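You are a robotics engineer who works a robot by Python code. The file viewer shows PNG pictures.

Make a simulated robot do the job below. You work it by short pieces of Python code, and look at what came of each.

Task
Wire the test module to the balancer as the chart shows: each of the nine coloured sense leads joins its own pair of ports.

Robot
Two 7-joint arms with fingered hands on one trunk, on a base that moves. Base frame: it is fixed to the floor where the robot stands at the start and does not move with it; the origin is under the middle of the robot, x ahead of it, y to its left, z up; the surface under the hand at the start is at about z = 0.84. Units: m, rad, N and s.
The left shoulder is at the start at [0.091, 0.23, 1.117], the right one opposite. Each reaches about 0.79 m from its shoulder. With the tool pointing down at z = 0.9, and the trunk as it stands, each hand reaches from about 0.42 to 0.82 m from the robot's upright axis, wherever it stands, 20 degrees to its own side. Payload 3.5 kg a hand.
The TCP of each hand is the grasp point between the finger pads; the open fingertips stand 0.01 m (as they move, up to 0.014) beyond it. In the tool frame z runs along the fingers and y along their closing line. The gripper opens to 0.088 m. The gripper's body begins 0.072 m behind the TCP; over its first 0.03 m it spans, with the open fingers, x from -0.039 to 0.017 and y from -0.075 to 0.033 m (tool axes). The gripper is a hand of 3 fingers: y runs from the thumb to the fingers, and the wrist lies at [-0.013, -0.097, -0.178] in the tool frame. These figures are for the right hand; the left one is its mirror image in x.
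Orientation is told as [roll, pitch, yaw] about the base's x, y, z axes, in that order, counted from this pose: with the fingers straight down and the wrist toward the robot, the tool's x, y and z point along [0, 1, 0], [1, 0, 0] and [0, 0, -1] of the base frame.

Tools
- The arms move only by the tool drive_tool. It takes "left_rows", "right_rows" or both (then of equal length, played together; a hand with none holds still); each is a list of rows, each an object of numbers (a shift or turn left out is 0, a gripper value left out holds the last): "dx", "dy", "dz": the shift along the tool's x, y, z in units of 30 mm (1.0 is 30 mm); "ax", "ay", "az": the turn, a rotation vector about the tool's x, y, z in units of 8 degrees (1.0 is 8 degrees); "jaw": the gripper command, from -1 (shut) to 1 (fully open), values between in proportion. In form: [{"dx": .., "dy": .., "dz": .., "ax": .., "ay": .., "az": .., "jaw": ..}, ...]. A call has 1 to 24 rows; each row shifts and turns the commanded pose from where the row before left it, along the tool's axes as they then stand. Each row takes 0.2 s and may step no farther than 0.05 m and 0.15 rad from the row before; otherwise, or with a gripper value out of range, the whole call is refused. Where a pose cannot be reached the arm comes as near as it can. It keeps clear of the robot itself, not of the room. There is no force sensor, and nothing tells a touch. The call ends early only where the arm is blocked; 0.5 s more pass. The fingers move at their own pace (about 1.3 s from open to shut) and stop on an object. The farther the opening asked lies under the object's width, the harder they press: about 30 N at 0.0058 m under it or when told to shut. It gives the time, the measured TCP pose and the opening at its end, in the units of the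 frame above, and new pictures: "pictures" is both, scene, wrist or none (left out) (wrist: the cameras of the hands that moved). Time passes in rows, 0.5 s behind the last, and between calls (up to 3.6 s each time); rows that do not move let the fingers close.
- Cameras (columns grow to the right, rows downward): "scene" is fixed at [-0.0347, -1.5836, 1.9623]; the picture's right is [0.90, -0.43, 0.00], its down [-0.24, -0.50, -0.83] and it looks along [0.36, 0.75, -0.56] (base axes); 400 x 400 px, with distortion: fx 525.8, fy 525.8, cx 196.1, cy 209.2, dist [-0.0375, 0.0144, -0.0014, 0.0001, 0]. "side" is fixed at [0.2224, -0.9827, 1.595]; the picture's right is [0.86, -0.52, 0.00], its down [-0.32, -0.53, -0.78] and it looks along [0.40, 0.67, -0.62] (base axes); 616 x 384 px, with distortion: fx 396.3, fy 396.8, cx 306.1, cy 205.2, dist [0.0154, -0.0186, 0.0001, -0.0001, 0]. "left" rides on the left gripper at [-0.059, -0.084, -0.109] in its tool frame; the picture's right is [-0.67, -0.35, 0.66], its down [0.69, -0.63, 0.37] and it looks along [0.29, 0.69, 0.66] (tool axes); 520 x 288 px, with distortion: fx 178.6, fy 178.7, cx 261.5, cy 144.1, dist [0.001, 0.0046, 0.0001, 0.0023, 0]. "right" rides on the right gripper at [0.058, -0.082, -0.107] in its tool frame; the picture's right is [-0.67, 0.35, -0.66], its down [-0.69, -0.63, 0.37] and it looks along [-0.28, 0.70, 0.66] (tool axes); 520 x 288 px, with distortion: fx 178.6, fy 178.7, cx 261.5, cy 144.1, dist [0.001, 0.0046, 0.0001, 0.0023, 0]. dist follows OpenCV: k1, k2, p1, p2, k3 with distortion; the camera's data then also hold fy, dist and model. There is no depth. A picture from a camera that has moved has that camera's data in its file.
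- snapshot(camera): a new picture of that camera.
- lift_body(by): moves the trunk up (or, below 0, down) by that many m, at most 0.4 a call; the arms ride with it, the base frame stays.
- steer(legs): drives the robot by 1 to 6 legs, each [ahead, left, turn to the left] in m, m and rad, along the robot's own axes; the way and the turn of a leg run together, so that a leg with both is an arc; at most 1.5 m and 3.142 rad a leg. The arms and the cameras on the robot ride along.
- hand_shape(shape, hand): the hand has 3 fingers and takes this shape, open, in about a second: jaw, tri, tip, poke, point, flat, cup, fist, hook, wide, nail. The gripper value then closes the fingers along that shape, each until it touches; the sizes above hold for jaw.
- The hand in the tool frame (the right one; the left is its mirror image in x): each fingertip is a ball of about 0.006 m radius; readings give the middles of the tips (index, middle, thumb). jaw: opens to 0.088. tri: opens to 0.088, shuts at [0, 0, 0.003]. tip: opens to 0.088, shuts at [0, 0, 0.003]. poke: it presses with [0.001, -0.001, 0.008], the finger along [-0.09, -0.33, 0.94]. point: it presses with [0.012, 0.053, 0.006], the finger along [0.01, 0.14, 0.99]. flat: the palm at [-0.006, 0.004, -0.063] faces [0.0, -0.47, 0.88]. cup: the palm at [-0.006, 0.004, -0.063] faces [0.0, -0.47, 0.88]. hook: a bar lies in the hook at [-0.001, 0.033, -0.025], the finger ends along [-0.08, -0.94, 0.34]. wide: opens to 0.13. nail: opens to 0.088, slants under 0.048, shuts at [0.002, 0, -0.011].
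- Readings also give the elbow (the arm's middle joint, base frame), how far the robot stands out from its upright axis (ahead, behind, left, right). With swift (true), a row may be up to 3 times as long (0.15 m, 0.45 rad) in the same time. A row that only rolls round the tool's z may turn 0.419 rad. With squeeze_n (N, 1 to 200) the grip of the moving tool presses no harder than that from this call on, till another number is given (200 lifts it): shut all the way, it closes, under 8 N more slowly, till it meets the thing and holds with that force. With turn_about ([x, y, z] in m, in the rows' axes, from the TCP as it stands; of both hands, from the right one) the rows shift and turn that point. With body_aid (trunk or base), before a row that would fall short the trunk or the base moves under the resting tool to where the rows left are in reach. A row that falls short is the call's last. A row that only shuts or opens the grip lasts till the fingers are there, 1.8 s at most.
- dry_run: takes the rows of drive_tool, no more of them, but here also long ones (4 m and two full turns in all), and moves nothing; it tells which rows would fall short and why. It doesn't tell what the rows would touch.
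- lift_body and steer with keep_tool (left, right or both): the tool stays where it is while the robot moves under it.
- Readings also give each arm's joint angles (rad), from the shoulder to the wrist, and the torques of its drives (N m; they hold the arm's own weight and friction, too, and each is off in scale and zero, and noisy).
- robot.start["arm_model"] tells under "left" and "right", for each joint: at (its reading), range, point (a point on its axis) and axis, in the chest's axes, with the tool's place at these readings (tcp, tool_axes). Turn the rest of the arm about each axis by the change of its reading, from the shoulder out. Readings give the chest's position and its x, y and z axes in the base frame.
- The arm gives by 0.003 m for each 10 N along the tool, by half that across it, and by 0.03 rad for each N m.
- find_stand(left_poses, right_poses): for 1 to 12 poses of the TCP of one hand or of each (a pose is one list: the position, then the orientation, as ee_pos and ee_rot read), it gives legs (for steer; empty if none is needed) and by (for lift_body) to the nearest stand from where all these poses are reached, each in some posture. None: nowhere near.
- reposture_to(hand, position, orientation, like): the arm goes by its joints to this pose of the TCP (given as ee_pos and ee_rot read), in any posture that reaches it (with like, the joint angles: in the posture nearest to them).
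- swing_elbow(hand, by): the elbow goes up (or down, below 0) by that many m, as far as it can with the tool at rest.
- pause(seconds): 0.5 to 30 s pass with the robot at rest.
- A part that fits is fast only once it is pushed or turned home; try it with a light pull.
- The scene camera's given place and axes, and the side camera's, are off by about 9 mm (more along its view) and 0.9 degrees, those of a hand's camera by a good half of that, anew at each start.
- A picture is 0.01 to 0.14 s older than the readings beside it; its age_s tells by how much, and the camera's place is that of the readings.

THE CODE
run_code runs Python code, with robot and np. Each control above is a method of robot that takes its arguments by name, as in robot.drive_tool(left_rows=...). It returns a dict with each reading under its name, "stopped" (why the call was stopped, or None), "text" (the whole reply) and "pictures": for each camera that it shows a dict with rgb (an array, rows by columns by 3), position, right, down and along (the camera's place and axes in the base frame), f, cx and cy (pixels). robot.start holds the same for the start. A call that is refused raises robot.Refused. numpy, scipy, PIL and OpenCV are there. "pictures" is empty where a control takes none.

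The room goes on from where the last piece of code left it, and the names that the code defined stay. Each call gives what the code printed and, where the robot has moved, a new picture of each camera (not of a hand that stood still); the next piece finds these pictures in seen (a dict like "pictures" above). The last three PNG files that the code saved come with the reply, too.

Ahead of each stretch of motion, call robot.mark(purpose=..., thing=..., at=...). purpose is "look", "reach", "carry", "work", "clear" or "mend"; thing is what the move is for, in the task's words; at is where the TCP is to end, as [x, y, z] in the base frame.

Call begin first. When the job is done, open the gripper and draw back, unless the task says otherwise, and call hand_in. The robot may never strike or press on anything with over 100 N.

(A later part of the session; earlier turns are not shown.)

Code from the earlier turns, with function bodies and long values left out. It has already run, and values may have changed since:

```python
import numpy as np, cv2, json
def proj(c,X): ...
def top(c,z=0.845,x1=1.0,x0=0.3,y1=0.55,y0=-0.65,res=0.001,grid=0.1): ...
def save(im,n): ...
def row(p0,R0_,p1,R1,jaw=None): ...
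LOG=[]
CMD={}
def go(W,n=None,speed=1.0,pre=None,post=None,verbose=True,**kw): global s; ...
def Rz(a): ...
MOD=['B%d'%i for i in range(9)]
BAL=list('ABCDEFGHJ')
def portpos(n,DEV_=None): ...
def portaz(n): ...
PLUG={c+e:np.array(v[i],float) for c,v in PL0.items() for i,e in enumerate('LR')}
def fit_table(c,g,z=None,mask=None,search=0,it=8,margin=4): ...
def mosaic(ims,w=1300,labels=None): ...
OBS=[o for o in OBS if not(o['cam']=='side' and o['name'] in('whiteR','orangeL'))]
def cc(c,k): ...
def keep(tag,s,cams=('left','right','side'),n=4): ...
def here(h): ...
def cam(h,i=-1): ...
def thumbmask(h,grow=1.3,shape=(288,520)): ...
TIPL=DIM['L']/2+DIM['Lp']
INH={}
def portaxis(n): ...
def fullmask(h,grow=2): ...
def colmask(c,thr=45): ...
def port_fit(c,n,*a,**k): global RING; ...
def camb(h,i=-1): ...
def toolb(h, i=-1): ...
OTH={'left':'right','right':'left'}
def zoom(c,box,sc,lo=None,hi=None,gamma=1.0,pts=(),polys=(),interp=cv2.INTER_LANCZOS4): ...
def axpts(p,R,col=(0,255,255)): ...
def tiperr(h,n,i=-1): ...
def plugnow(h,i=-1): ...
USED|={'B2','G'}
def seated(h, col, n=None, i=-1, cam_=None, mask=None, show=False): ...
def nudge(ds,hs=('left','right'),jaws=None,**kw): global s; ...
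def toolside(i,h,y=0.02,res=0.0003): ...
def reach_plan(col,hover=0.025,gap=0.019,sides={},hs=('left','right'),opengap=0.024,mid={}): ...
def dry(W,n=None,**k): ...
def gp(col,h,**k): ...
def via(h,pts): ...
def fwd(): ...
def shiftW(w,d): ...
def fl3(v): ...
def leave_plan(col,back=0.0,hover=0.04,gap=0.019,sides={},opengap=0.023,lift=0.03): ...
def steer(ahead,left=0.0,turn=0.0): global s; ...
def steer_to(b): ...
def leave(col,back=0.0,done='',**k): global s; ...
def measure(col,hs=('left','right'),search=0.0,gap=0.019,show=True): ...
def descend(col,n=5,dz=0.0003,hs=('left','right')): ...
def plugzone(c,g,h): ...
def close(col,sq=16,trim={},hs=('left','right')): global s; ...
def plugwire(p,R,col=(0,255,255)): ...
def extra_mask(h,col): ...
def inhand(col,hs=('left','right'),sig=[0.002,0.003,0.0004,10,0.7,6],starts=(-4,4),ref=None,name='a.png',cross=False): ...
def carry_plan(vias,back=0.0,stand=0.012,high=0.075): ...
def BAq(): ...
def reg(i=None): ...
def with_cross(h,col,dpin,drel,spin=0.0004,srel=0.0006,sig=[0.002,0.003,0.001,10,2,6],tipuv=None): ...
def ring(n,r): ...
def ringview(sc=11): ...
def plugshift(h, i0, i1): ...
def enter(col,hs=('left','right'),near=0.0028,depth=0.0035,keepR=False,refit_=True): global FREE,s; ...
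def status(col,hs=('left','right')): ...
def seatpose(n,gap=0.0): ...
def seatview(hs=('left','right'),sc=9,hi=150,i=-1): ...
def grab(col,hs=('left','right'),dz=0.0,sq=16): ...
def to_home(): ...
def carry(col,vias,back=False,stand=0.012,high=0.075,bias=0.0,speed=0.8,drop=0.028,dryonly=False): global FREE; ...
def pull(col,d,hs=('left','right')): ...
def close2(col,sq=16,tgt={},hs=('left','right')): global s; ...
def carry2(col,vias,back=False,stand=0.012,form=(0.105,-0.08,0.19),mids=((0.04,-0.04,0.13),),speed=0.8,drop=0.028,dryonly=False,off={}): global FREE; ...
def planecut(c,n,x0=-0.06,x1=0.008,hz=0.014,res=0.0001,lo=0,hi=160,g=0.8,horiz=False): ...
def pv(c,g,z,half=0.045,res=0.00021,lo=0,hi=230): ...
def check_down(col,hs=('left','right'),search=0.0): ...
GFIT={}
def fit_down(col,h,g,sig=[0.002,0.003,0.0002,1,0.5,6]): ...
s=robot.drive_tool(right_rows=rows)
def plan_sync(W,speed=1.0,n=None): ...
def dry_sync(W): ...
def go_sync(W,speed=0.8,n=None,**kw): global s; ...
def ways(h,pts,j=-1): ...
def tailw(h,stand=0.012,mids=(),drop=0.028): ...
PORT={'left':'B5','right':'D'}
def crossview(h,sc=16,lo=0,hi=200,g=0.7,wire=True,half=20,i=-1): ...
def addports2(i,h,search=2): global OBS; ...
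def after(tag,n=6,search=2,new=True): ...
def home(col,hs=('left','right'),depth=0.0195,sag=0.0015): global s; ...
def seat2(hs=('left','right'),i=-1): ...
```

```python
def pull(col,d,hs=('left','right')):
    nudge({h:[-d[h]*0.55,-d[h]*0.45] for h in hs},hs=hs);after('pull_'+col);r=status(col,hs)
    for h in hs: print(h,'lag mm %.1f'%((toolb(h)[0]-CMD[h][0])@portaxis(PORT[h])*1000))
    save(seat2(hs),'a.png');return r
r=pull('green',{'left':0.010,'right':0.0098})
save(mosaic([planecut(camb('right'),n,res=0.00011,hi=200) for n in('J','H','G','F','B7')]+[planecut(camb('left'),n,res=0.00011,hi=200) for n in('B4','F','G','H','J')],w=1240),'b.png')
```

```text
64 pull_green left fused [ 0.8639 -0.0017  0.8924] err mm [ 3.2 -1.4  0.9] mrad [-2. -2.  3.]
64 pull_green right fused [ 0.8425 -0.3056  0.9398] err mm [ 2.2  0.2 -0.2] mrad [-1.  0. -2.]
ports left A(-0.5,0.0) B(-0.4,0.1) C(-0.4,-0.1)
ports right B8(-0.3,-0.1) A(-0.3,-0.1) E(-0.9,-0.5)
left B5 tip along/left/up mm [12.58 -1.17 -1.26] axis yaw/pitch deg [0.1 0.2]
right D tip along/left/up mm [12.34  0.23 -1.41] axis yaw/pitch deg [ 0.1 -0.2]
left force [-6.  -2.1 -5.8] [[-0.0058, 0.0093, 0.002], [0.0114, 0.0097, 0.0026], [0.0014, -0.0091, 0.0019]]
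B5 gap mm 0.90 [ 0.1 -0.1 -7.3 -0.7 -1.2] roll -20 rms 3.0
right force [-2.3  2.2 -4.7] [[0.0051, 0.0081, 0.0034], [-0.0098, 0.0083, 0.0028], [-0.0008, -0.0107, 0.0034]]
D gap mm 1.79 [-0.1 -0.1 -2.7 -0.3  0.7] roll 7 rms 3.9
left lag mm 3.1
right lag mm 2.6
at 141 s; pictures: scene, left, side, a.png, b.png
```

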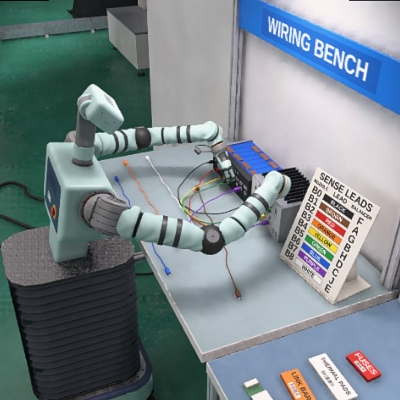

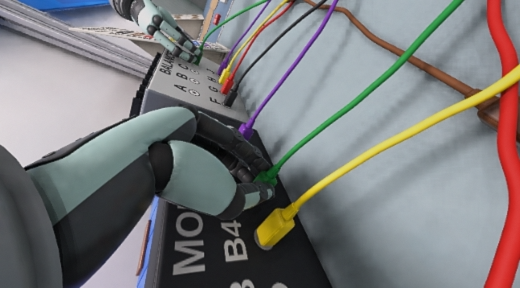

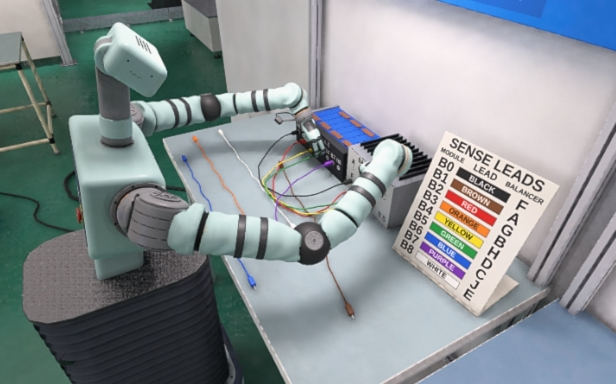

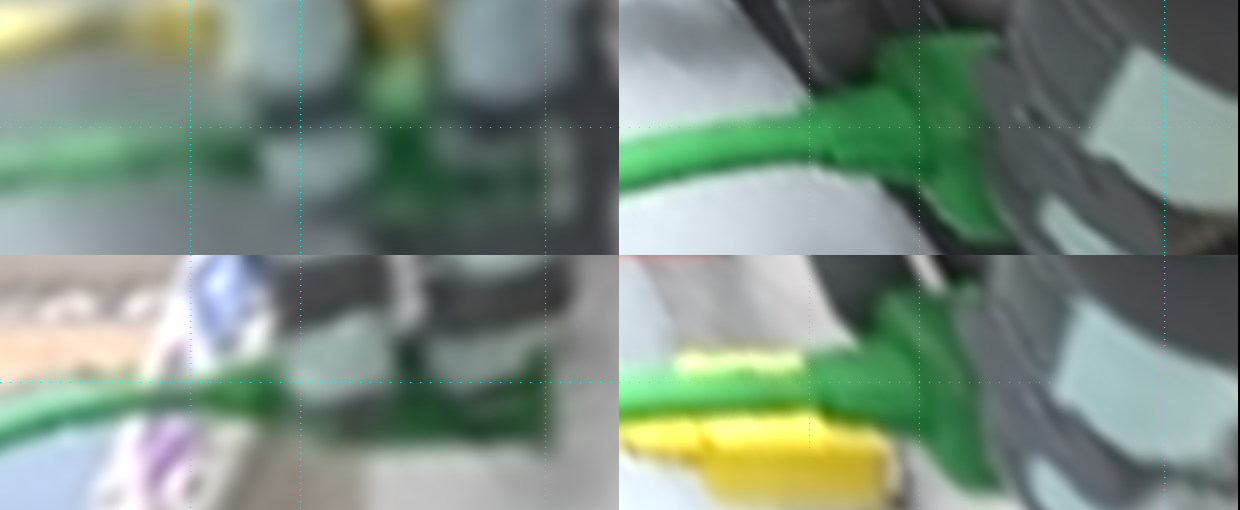

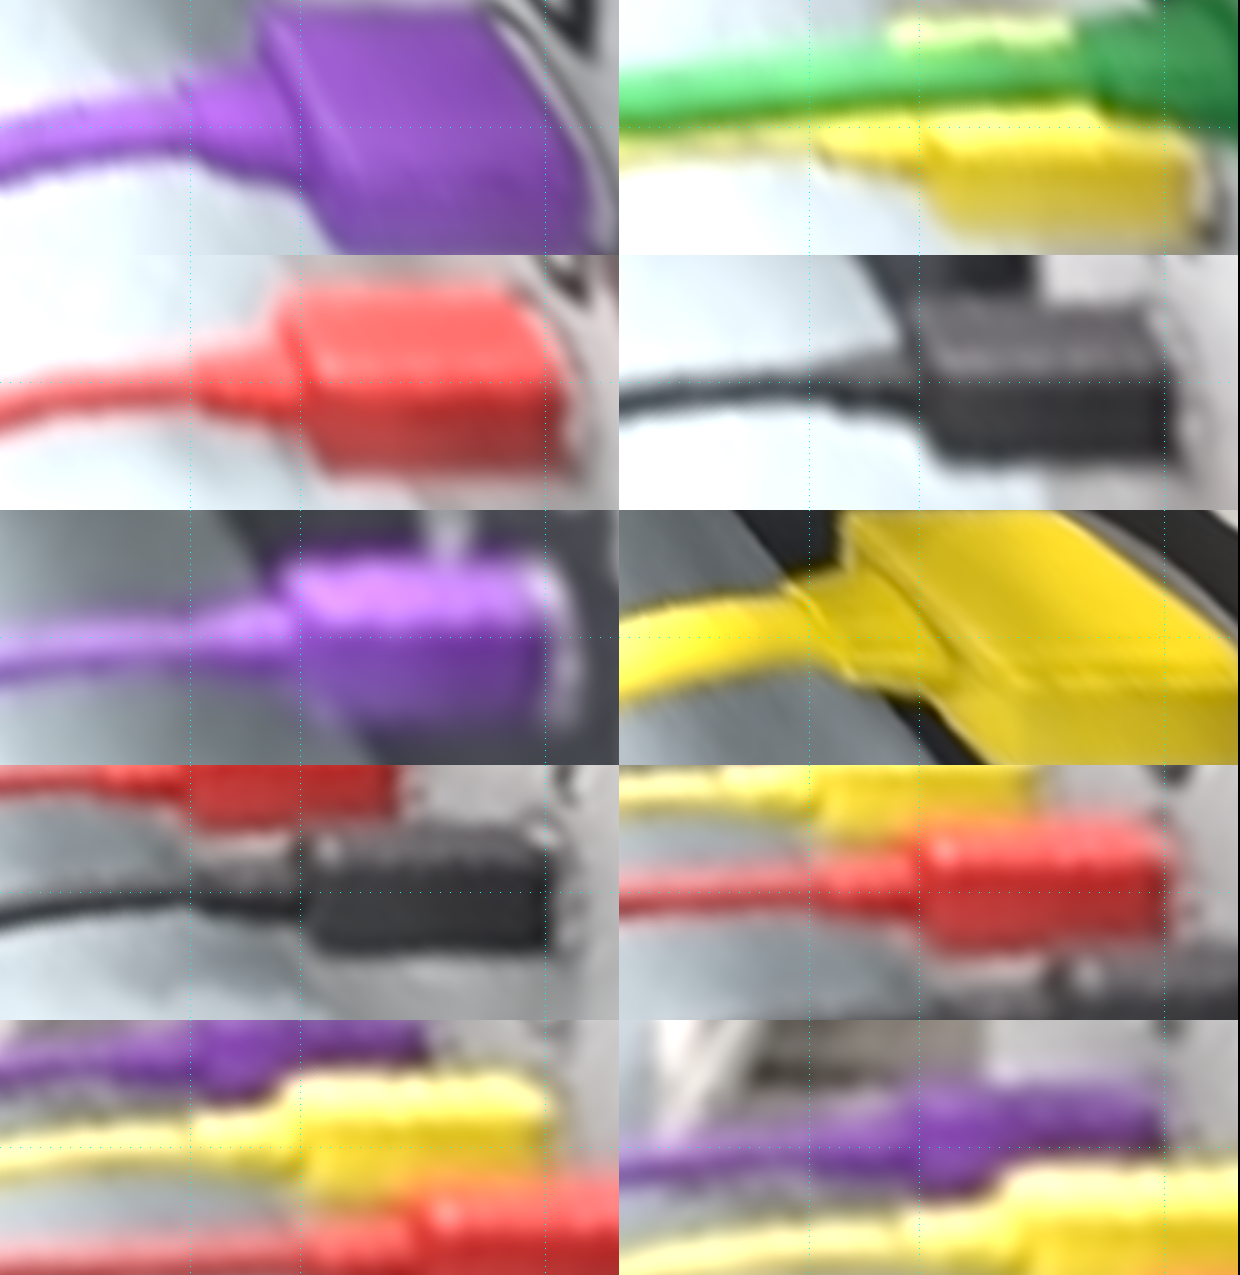

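```python
g,F,e=fit_table(cam('left',55),np.array([0.666,0.394,87.]),margin=5,search=0.004);print('whiteL',g,e);PLUG['whiteL']=g
g,F,e=fit_table(cam('right',54),PLUG['whiteR'],margin=5,search=0.003);print('whiteR',g,e,PLUG['whiteR'])
for back in(0.0,0.04):
    W=leave_plan('white',back,hover=0.045)
    for h in W:
        p,R,j=W[h][-1];W[h].append((p-[0,0,0.046],R,j))
    print(back);dry(W)
```

```text
whiteL [ 0.6661  0.3949 86.8222] 3.2045828072429545
whiteR [  0.6296  -0.2479 -93.0937] 4.023260243363849 [  0.6305  -0.2477 -92.016 ]
0.0
every row is in reach
0.04
every row is in reach
at 141 s; pictures: scene, side
```

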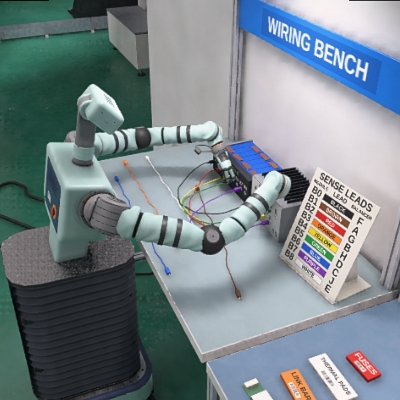

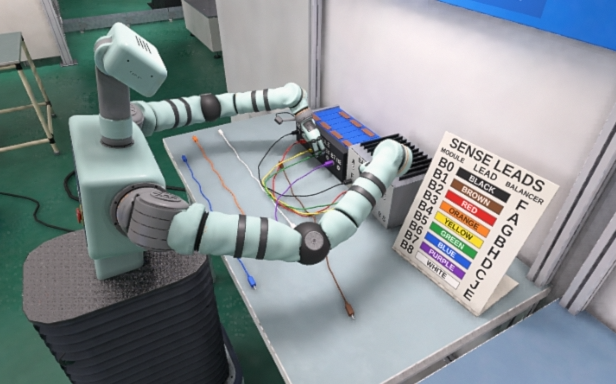

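```python
PLUG['whiteR']=g
L=leave('white',0.0,'green',gap=0.019,hover=0.04)
if L:
    measure('white',search=0.003,gap=0.019)
    save(zoom(cam('right'),(130,60,330,260),6,0,255,0.9),'b.png')
```

```text
stopped None
65 hover_white left fused [0.6651 0.3928 0.8918] err mm [-0.8  3.  -0.3] mrad [-4. -2. -4.]
65 hover_white right fused [ 0.6275 -0.2425  0.8925] err mm [-2.4  0.4  0.2] mrad [-2. -4.  2.]
whiteL [ 0.6654  0.3946 86.5538] was [ 0.6661  0.3949 86.8222] rms 3.1
whiteR [  0.6301  -0.2473 -93.5469] was [  0.6296  -0.2479 -93.0937] rms 5.3
at 146 s; pictures: scene, right, left, side, a.png, b.png
```

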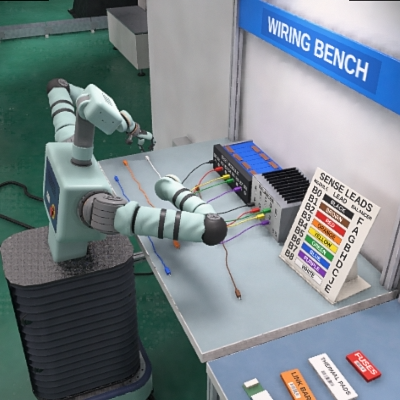

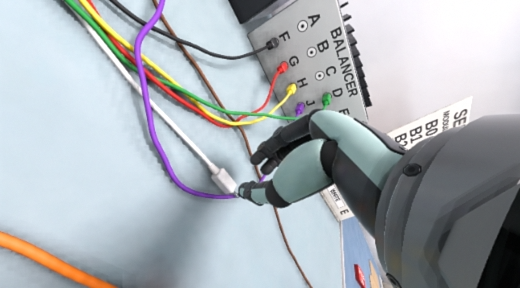

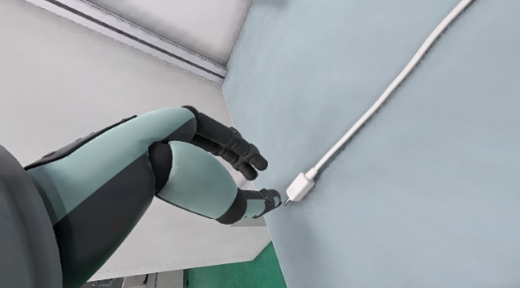

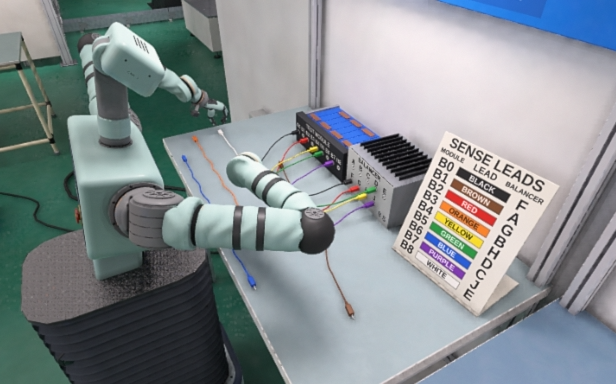

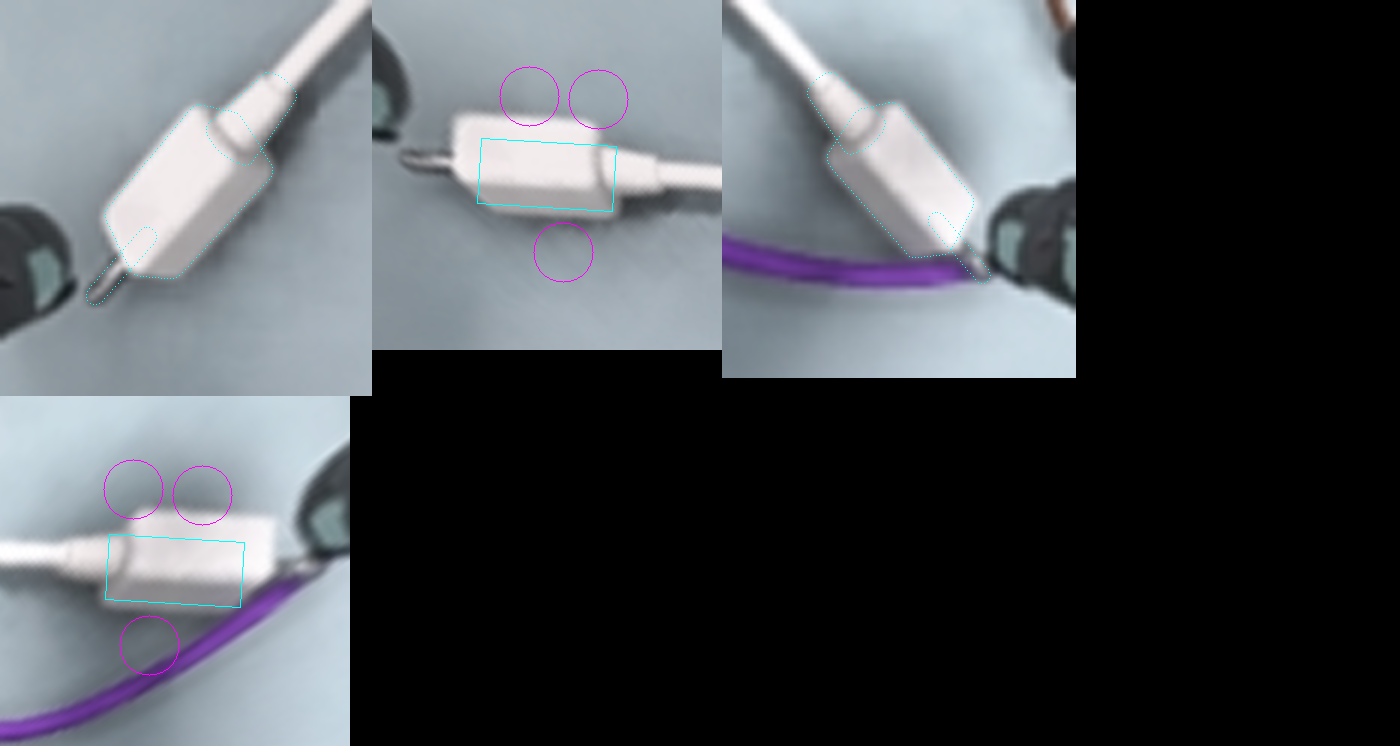

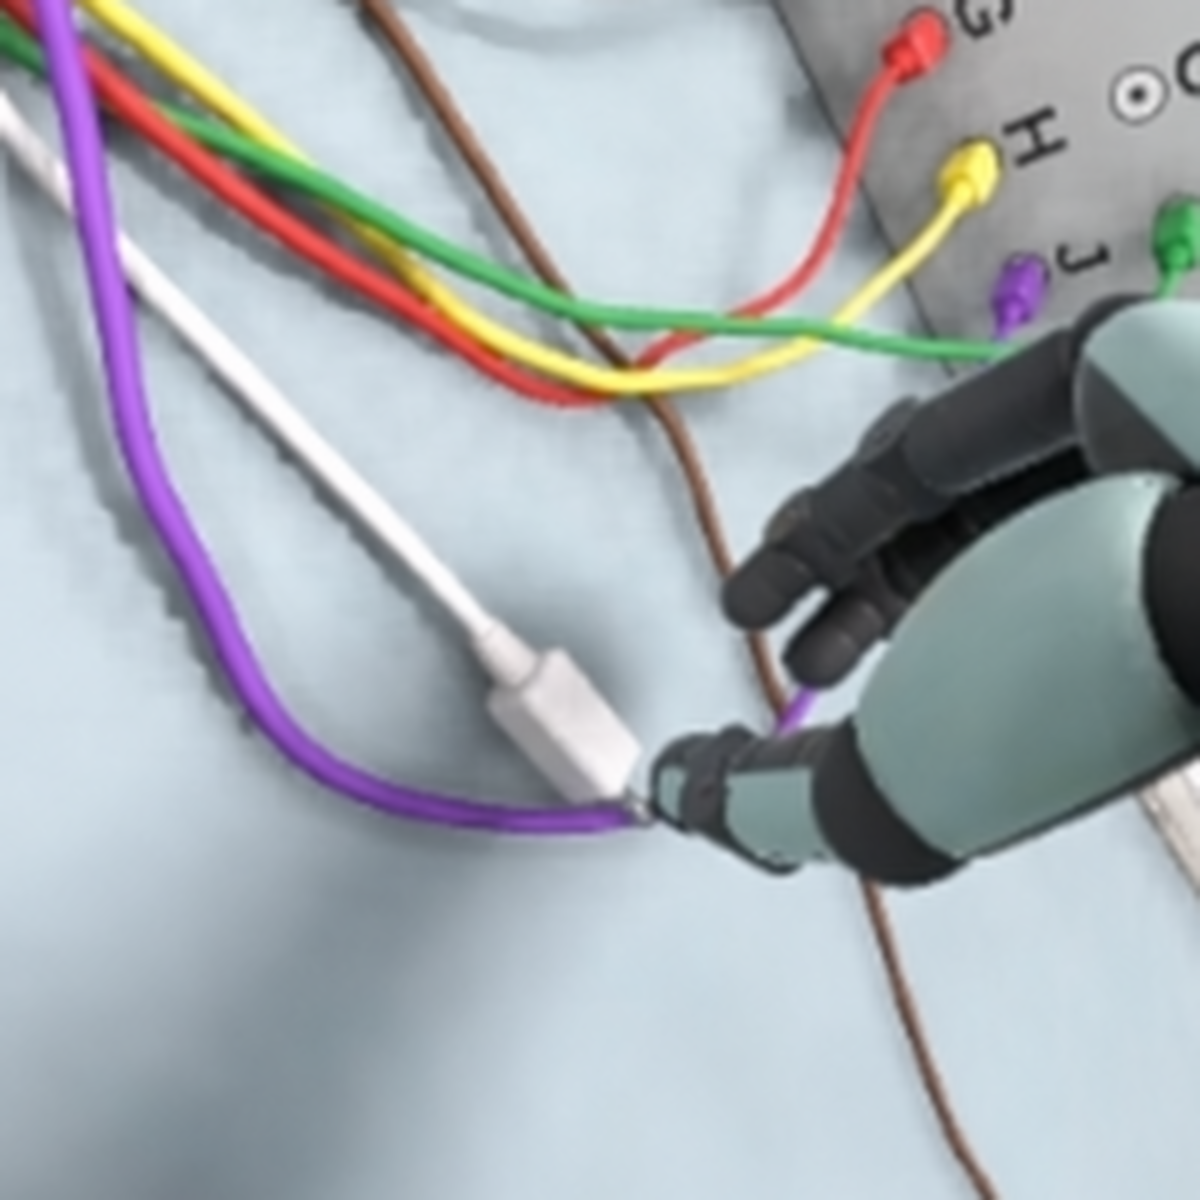

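```python
DZ={'left':0.0005,'right':0.0011}
def down(col,side={},back={},hs=('left','right')):
    W={}
    for h in hs:
        p,R=gp(col,h,dz=DZ[h],side=side.get(h,0),back=back.get(h,None));p0,R0_,j=here(h);W[h]=[(p0,R0_,j),(p+[0,0,min(0.015,(p0[2]-p[2])/2)],R,j),(p,R,j)]
    robot.mark(purpose='reach',thing=col+' sense lead',at=fl3(W[hs[0]][-1][0]))
    go(W,n=5,verbose=False);keep('down_'+col,s);ims=[]
    for h in hs:
        GFIT[h],im=fit_down(col,h,PLUG[col+('L' if h=='left' else 'R')]);ims.append(im)
    save(mosaic(ims),'a.png')
def shut(col,side={},hs=('left','right'),use=0.5):
    tg={}
    for h in hs:
        n=col+('L' if h=='left' else 'R');PLUG[n]=PLUG[n]*(1-use)+GFIT[h]*use;q,Rq=gp(col,h,dz=DZ[h],side=side.get(h,0));pt,Rt=LOG[-1]['tool'][h];tg[h]=(pt+(q-pt)*0.75,Rq)
    close2(col,tgt=tg,hs=hs)
down('white',side={'right':0.0013},back={'right':0.006})
```

```text
66 down_white left fused [0.6646 0.3878 0.8525] err mm [-0.5 -1.8 -0.2] mrad [7. 4. 1.]
66 down_white right fused [ 0.6309 -0.2411  0.8534] err mm [-0.9  0.3 -0. ] mrad [2. 5. 1.]
left tips above bench [ 0.3  4.4 -0.2] [[-0.0056, 0.0149, 0.0033], [0.009, 0.0151, 0.003], [-0.0003, -0.017, 0.0031]] plug [ 0.666   0.3942 85.0064] rms 4.4 TCP in plug frame mm [-6.6  0.8  9.9]
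right tips above bench [0.3 5.4 0.8] [[0.0052, 0.0152, 0.0044], [-0.0095, 0.0161, 0.0031], [-0.0003, -0.0171, 0.0032]] plug [  0.6285  -0.2469 -91.9203] rms 3.5 TCP in plug frame mm [-5.9  2.2 10.9]
at 148 s; pictures: scene, right, left, side, a.png
```

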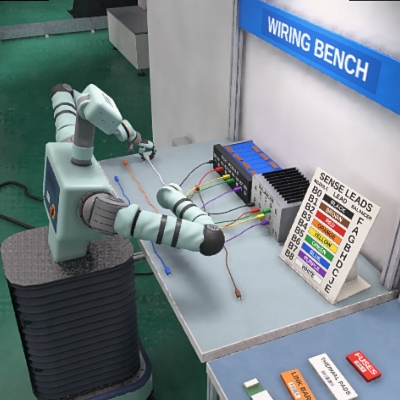

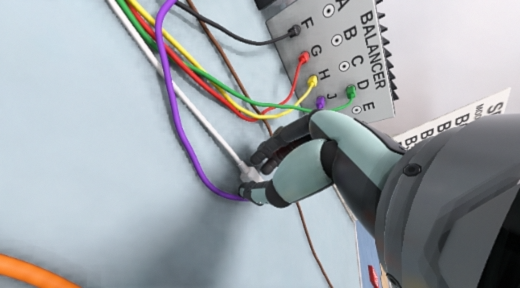

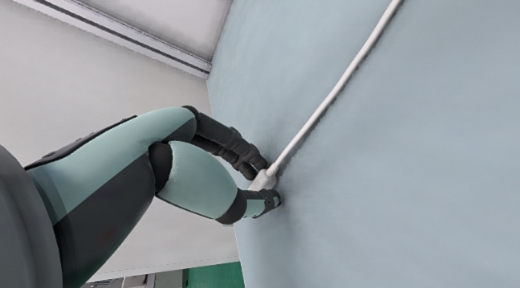

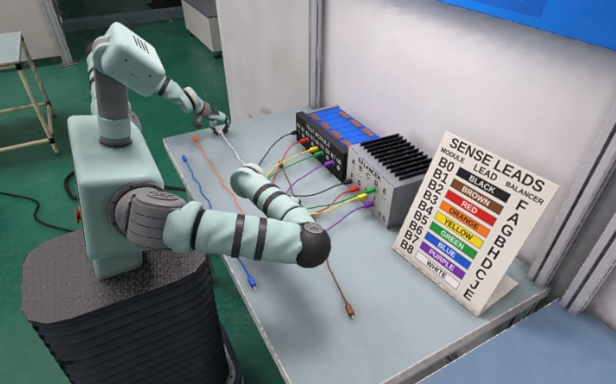

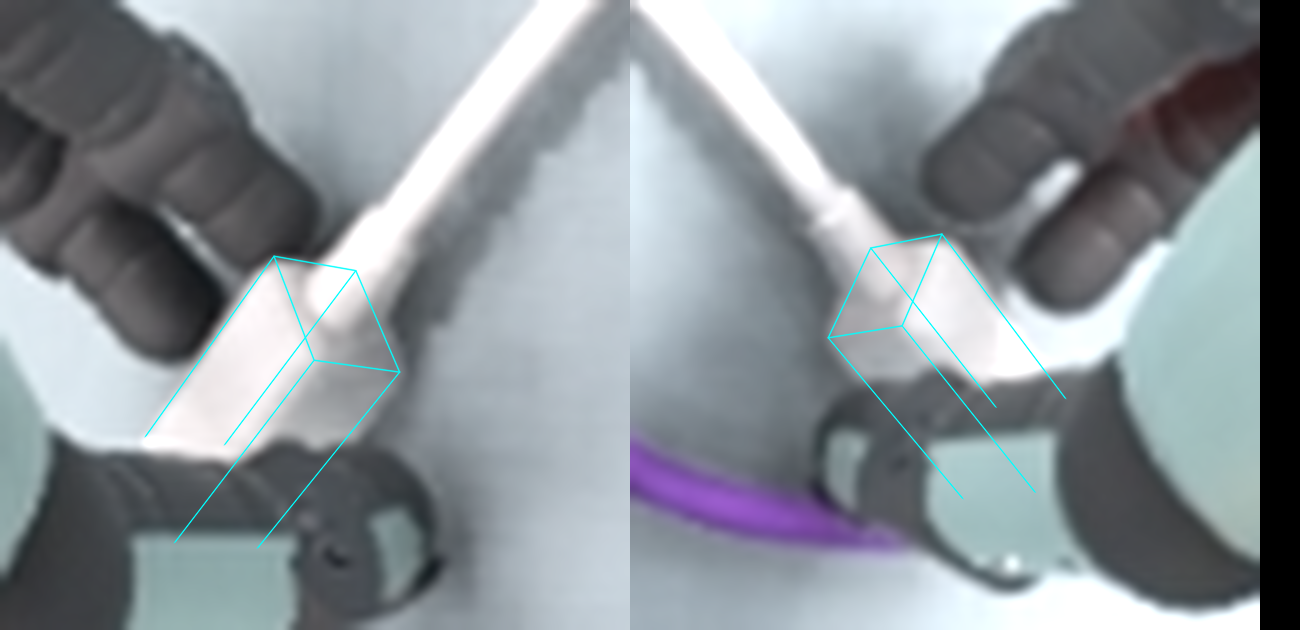

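```python
DZ={'left':0.0011,'right':0.0014}
shut('white',side={'right':0.0005})
```

```text
67 shut_white left fused [0.666  0.3897 0.8525] err mm [ 0.9  0.7 -0.6] mrad [ 1. -2.  5.]
67 shut_white right fused [ 0.6311 -0.2424  0.8529] err mm [ 0.9 -0.5 -0.7] mrad [-2.  0. -7.]
left gap 0.0069 [[-0.0041, 0.0082, 0.0041], [0.0094, 0.0099, 0.0029], [-0.0003, -0.0114, 0.001]]
left x [-0.22 -0.34 -0.05 -0.93 -0.16 -1.73 -0.11] tipsd [0.37 0.46 0.34] rms 3.9 in tool [ 3.1 -1.2  5.3] [0.965 0.035 0.259] tip [29.6 -0.3 12.4]
right gap 0.0068 [[0.0052, 0.0092, 0.0026], [-0.0089, 0.0102, 0.0031], [-0.0006, -0.0109, 0.0032]]
right x [ 0.16  0.14  0.02  4.75 -0.12  2.9  -0.15] tipsd [0.41 0.57 0.36] rms 3.8 in tool [-3.6 -0.9  5.8] [-0.964  0.057  0.26 ] tip [-30.    0.7  12.9]
at 149 s; pictures: scene, right, left, side, a.png
```

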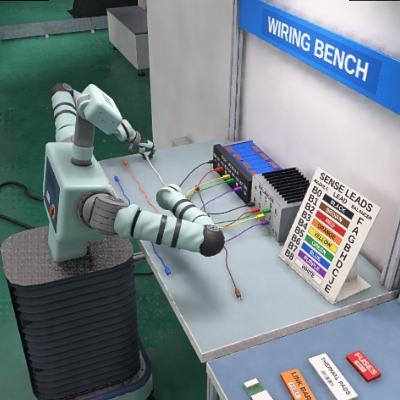

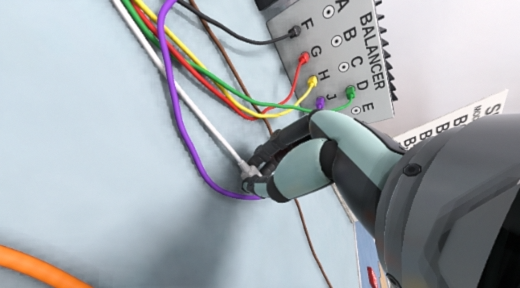

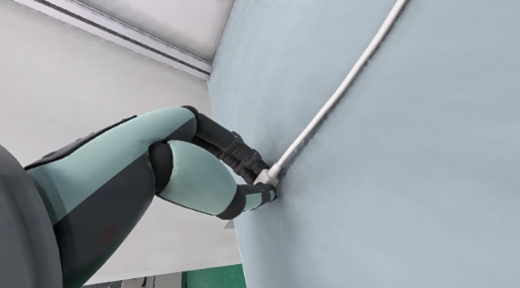

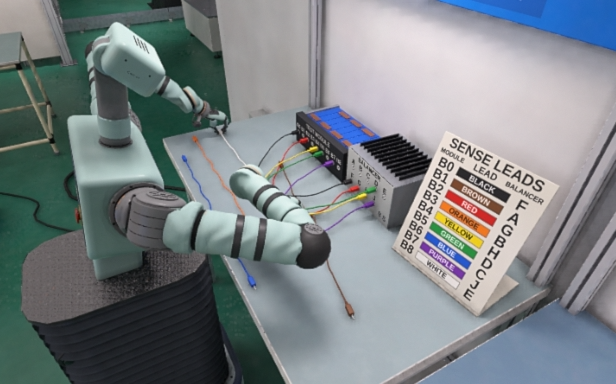

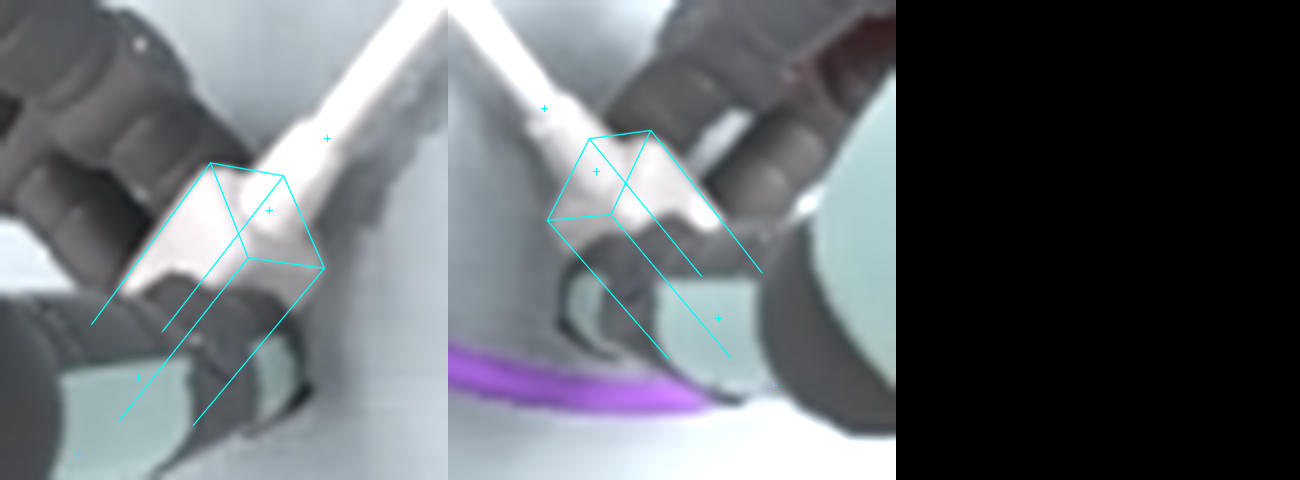

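```python
PORT={'left':'B8','right':'E'}
WL=ways('left',[(0.665,0.386,0.875,86),(0.625,0.355,0.96,82),(0.60,0.30,1.025,70),(0.66,0.08,1.07,35),(0.745,-0.07,1.03,5)])+tailw('left')
WR=ways('right',[(0.631,-0.24,0.875,-92),(0.635,-0.245,0.925,-83),(0.645,-0.27,0.965,-68),(0.685,-0.32,1.02,-38),(0.74,-0.34,1.03,-14)])+tailw('right',drop=0.02)
W={'left':WL,'right':WR}
if dry_sync(W):
    robot.mark(purpose='carry',thing='white sense lead to B8 and E',at=fl3(WL[-1][0]))
    go_sync(W,speed=0.75);print('chest',s['chest position']);after('pre_white',n=10,search=3);FREE=s
    inhand('white',cross=True)
    save(top(cc(LOG[-1]['pics']['side'],'side'),x1=1.0,x0=0.35),'b.png');save(ringview(),'c.png')
```

```text
every row is in reach
separation [0.633 0.631 0.627 0.622 0.614 0.605 0.594 0.584 0.562 0.534 0.504 0.473 0.442 0.409 0.376 0.343 0.311 0.282 0.262 0.251 0.245 0.243 0.243 0.244 0.245]
rows 34 stopped None
chest [0.2317, -0.0936, 1.0939]
68 pre_white left fused [ 0.8313 -0.1068  0.8938] err mm [-4.3 -1.3  1.3] mrad [-0.  2. -9.]
68 pre_white right fused [ 0.8168 -0.3439  0.9391] err mm [ 0.5  1.5 -0.1] mrad [ 6. -1. -2.]
ports left B8(0.2,-0.5)
ports right A(-0.4,-0.2) E(-0.8,-1.1)
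left B8 tip along/left/up mm [-15.96  -1.5    1.36] axis yaw/pitch deg [-0.5 -0.1]
right E tip along/left/up mm [-11.05   0.89   0.52] axis yaw/pitch deg [-0.1  0. ]
left gap 0.0068 [[-0.0041, 0.0082, 0.0041], [0.0083, 0.01, 0.0035], [-0.0003, -0.0114, 0.001]]
left x [ 0.9   0.1   0.   -5.93 -0.03 -1.41  0.  ] tipsd [0.5  1.01 0.49] rms 3.5 in tool [ 4.  -1.3  5.5] [0.964 0.06  0.259] tip [30.4  0.3 12.6]
right gap 0.0063 [[0.0052, 0.0092, 0.0026], [-0.0083, 0.0099, 0.0032], [0.0013, -0.0117, 0.0022]]
right x [ 0.13 -0.95  0.02 -4.59 -0.13 -2.12  0.13] tipsd [0.45 0.93 0.5 ] rms 4.2 in tool [-3.7 -1.8  5.9] [-0.966  0.02   0.257] tip [-30.2  -1.3  12.9]
at 159 s; pictures: scene, right, left, side, a.png, b.png, c.png
```

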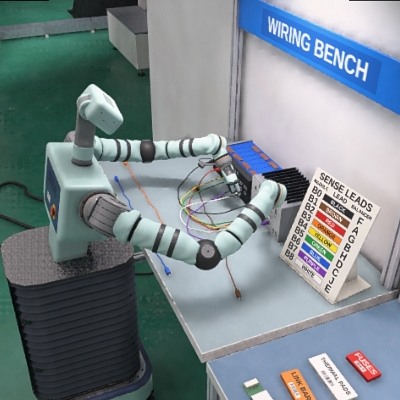

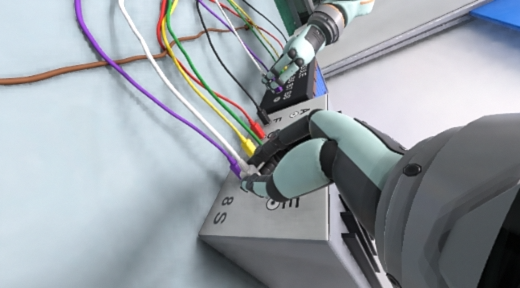

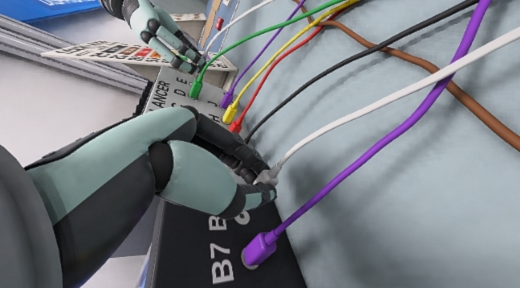

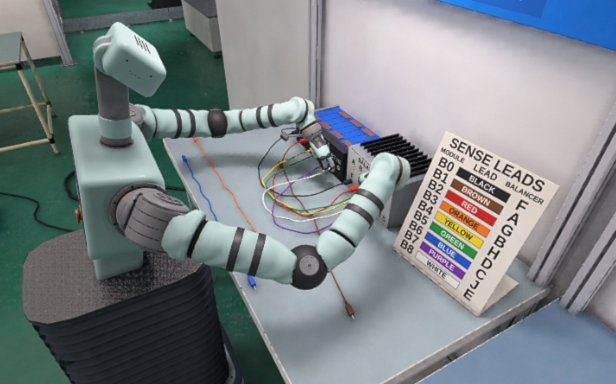

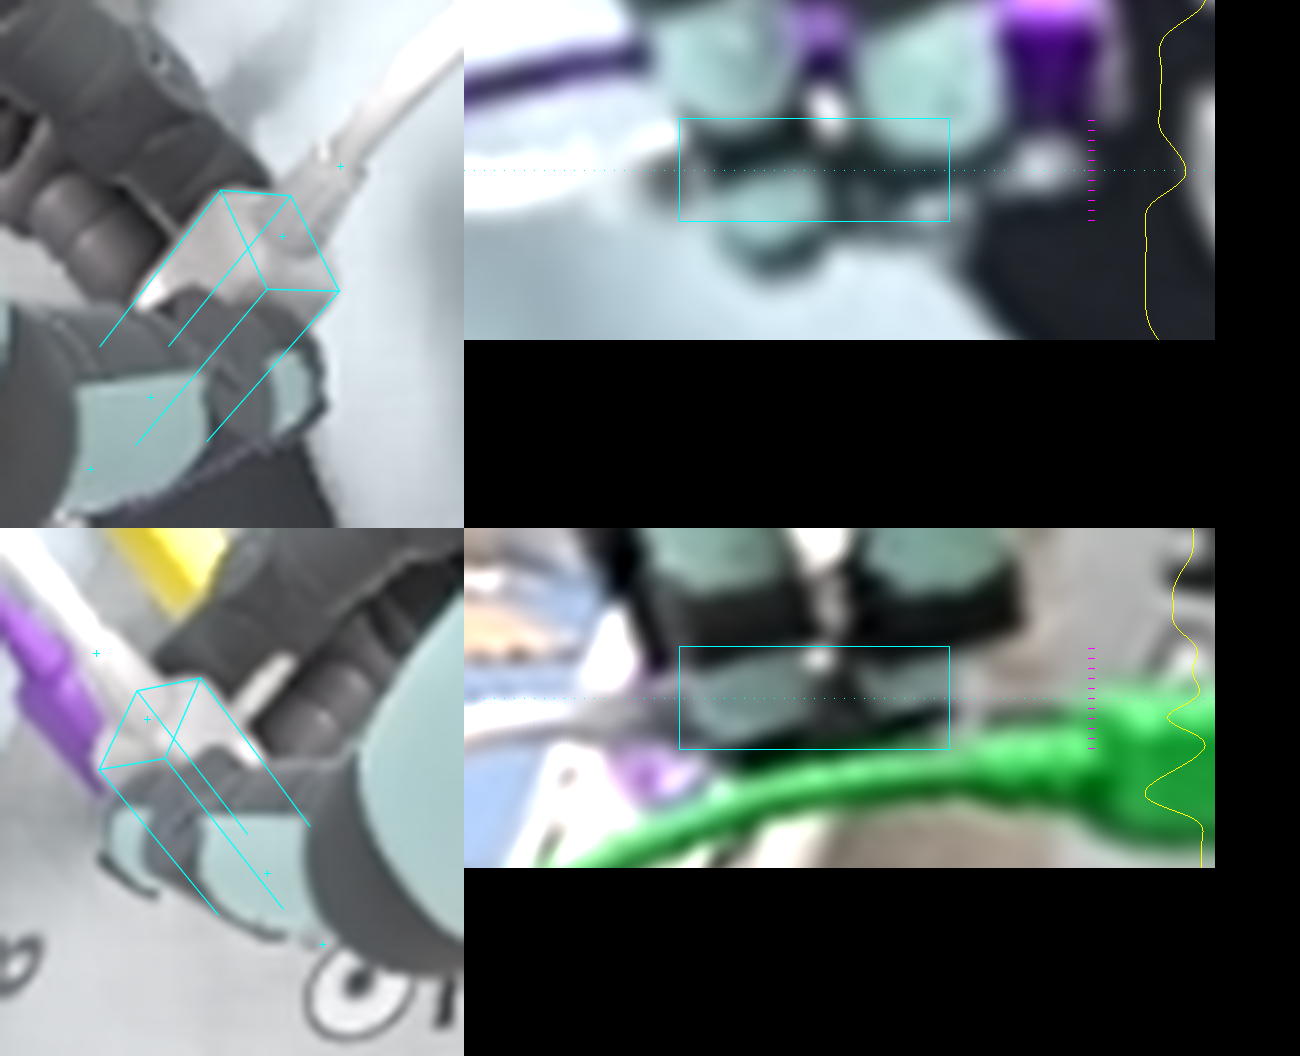

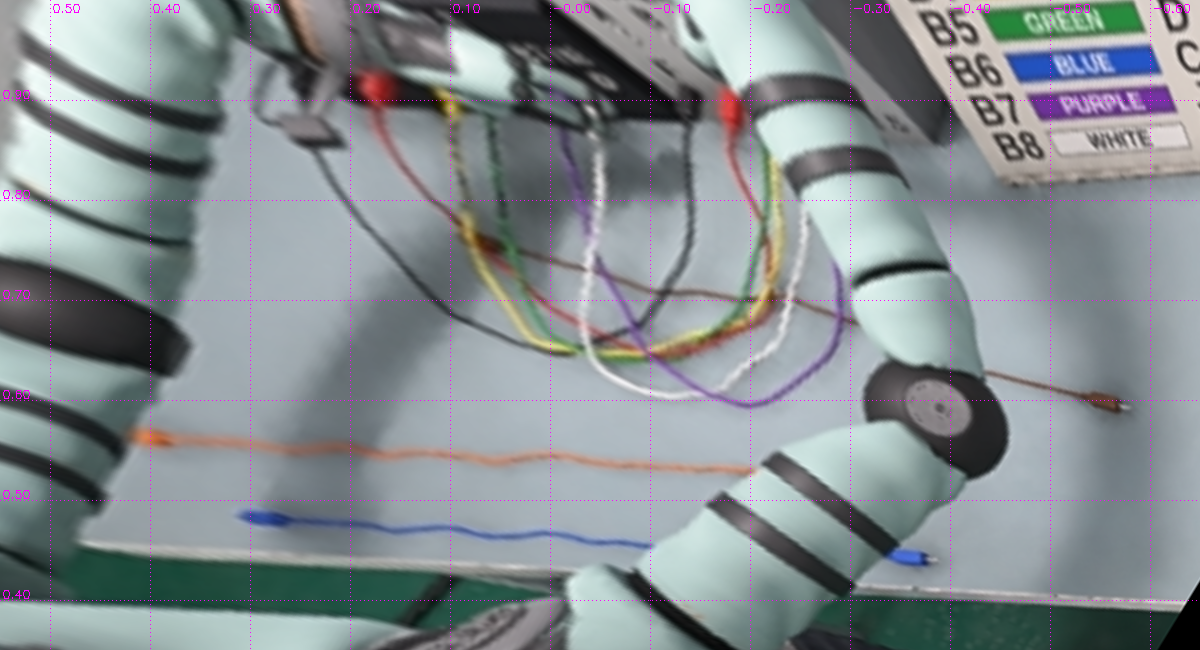

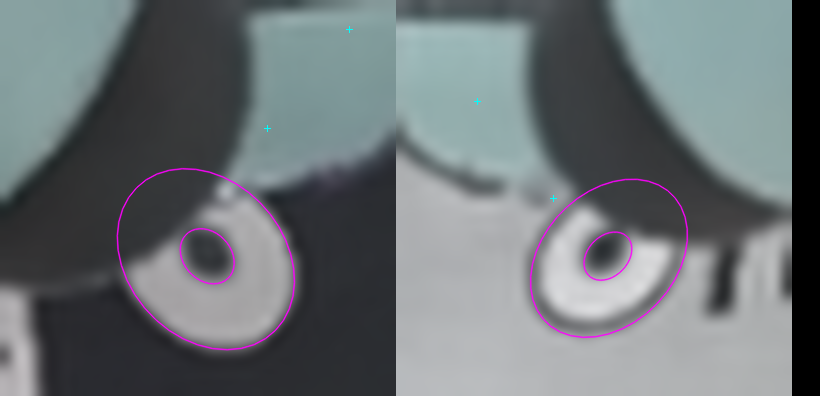

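```python
def ownview(h,wire=True,sc=11,lo=20,hi=230,g=1.0,i=-1):
    p,R=plugnow(h,i);return zoom(camb(h,i),(238,148,294,210) if h=='left' else (226,146,282,208),sc,lo,hi,g,pts=axpts(p,R) if wire else [],polys=plugwire(p,R) if wire else [])
save(mosaic([ownview(h,w) for h in('left','right') for w in(False,True)]),'a.png')
save(mosaic([crossview(h,wire=w,g=1.0,hi=240) for h in('left','right') for w in(False,True)]),'b.png')
```

```text
code35:6: RuntimeWarning: invalid value encountered in cast
  for pl,col in polys: cv2.polylines(im,[np.round(T(pl)*16).astype(np.int32)],False,col,1,cv2.LINE_AA,4)
at 159 s; pictures: a.png, b.png
```

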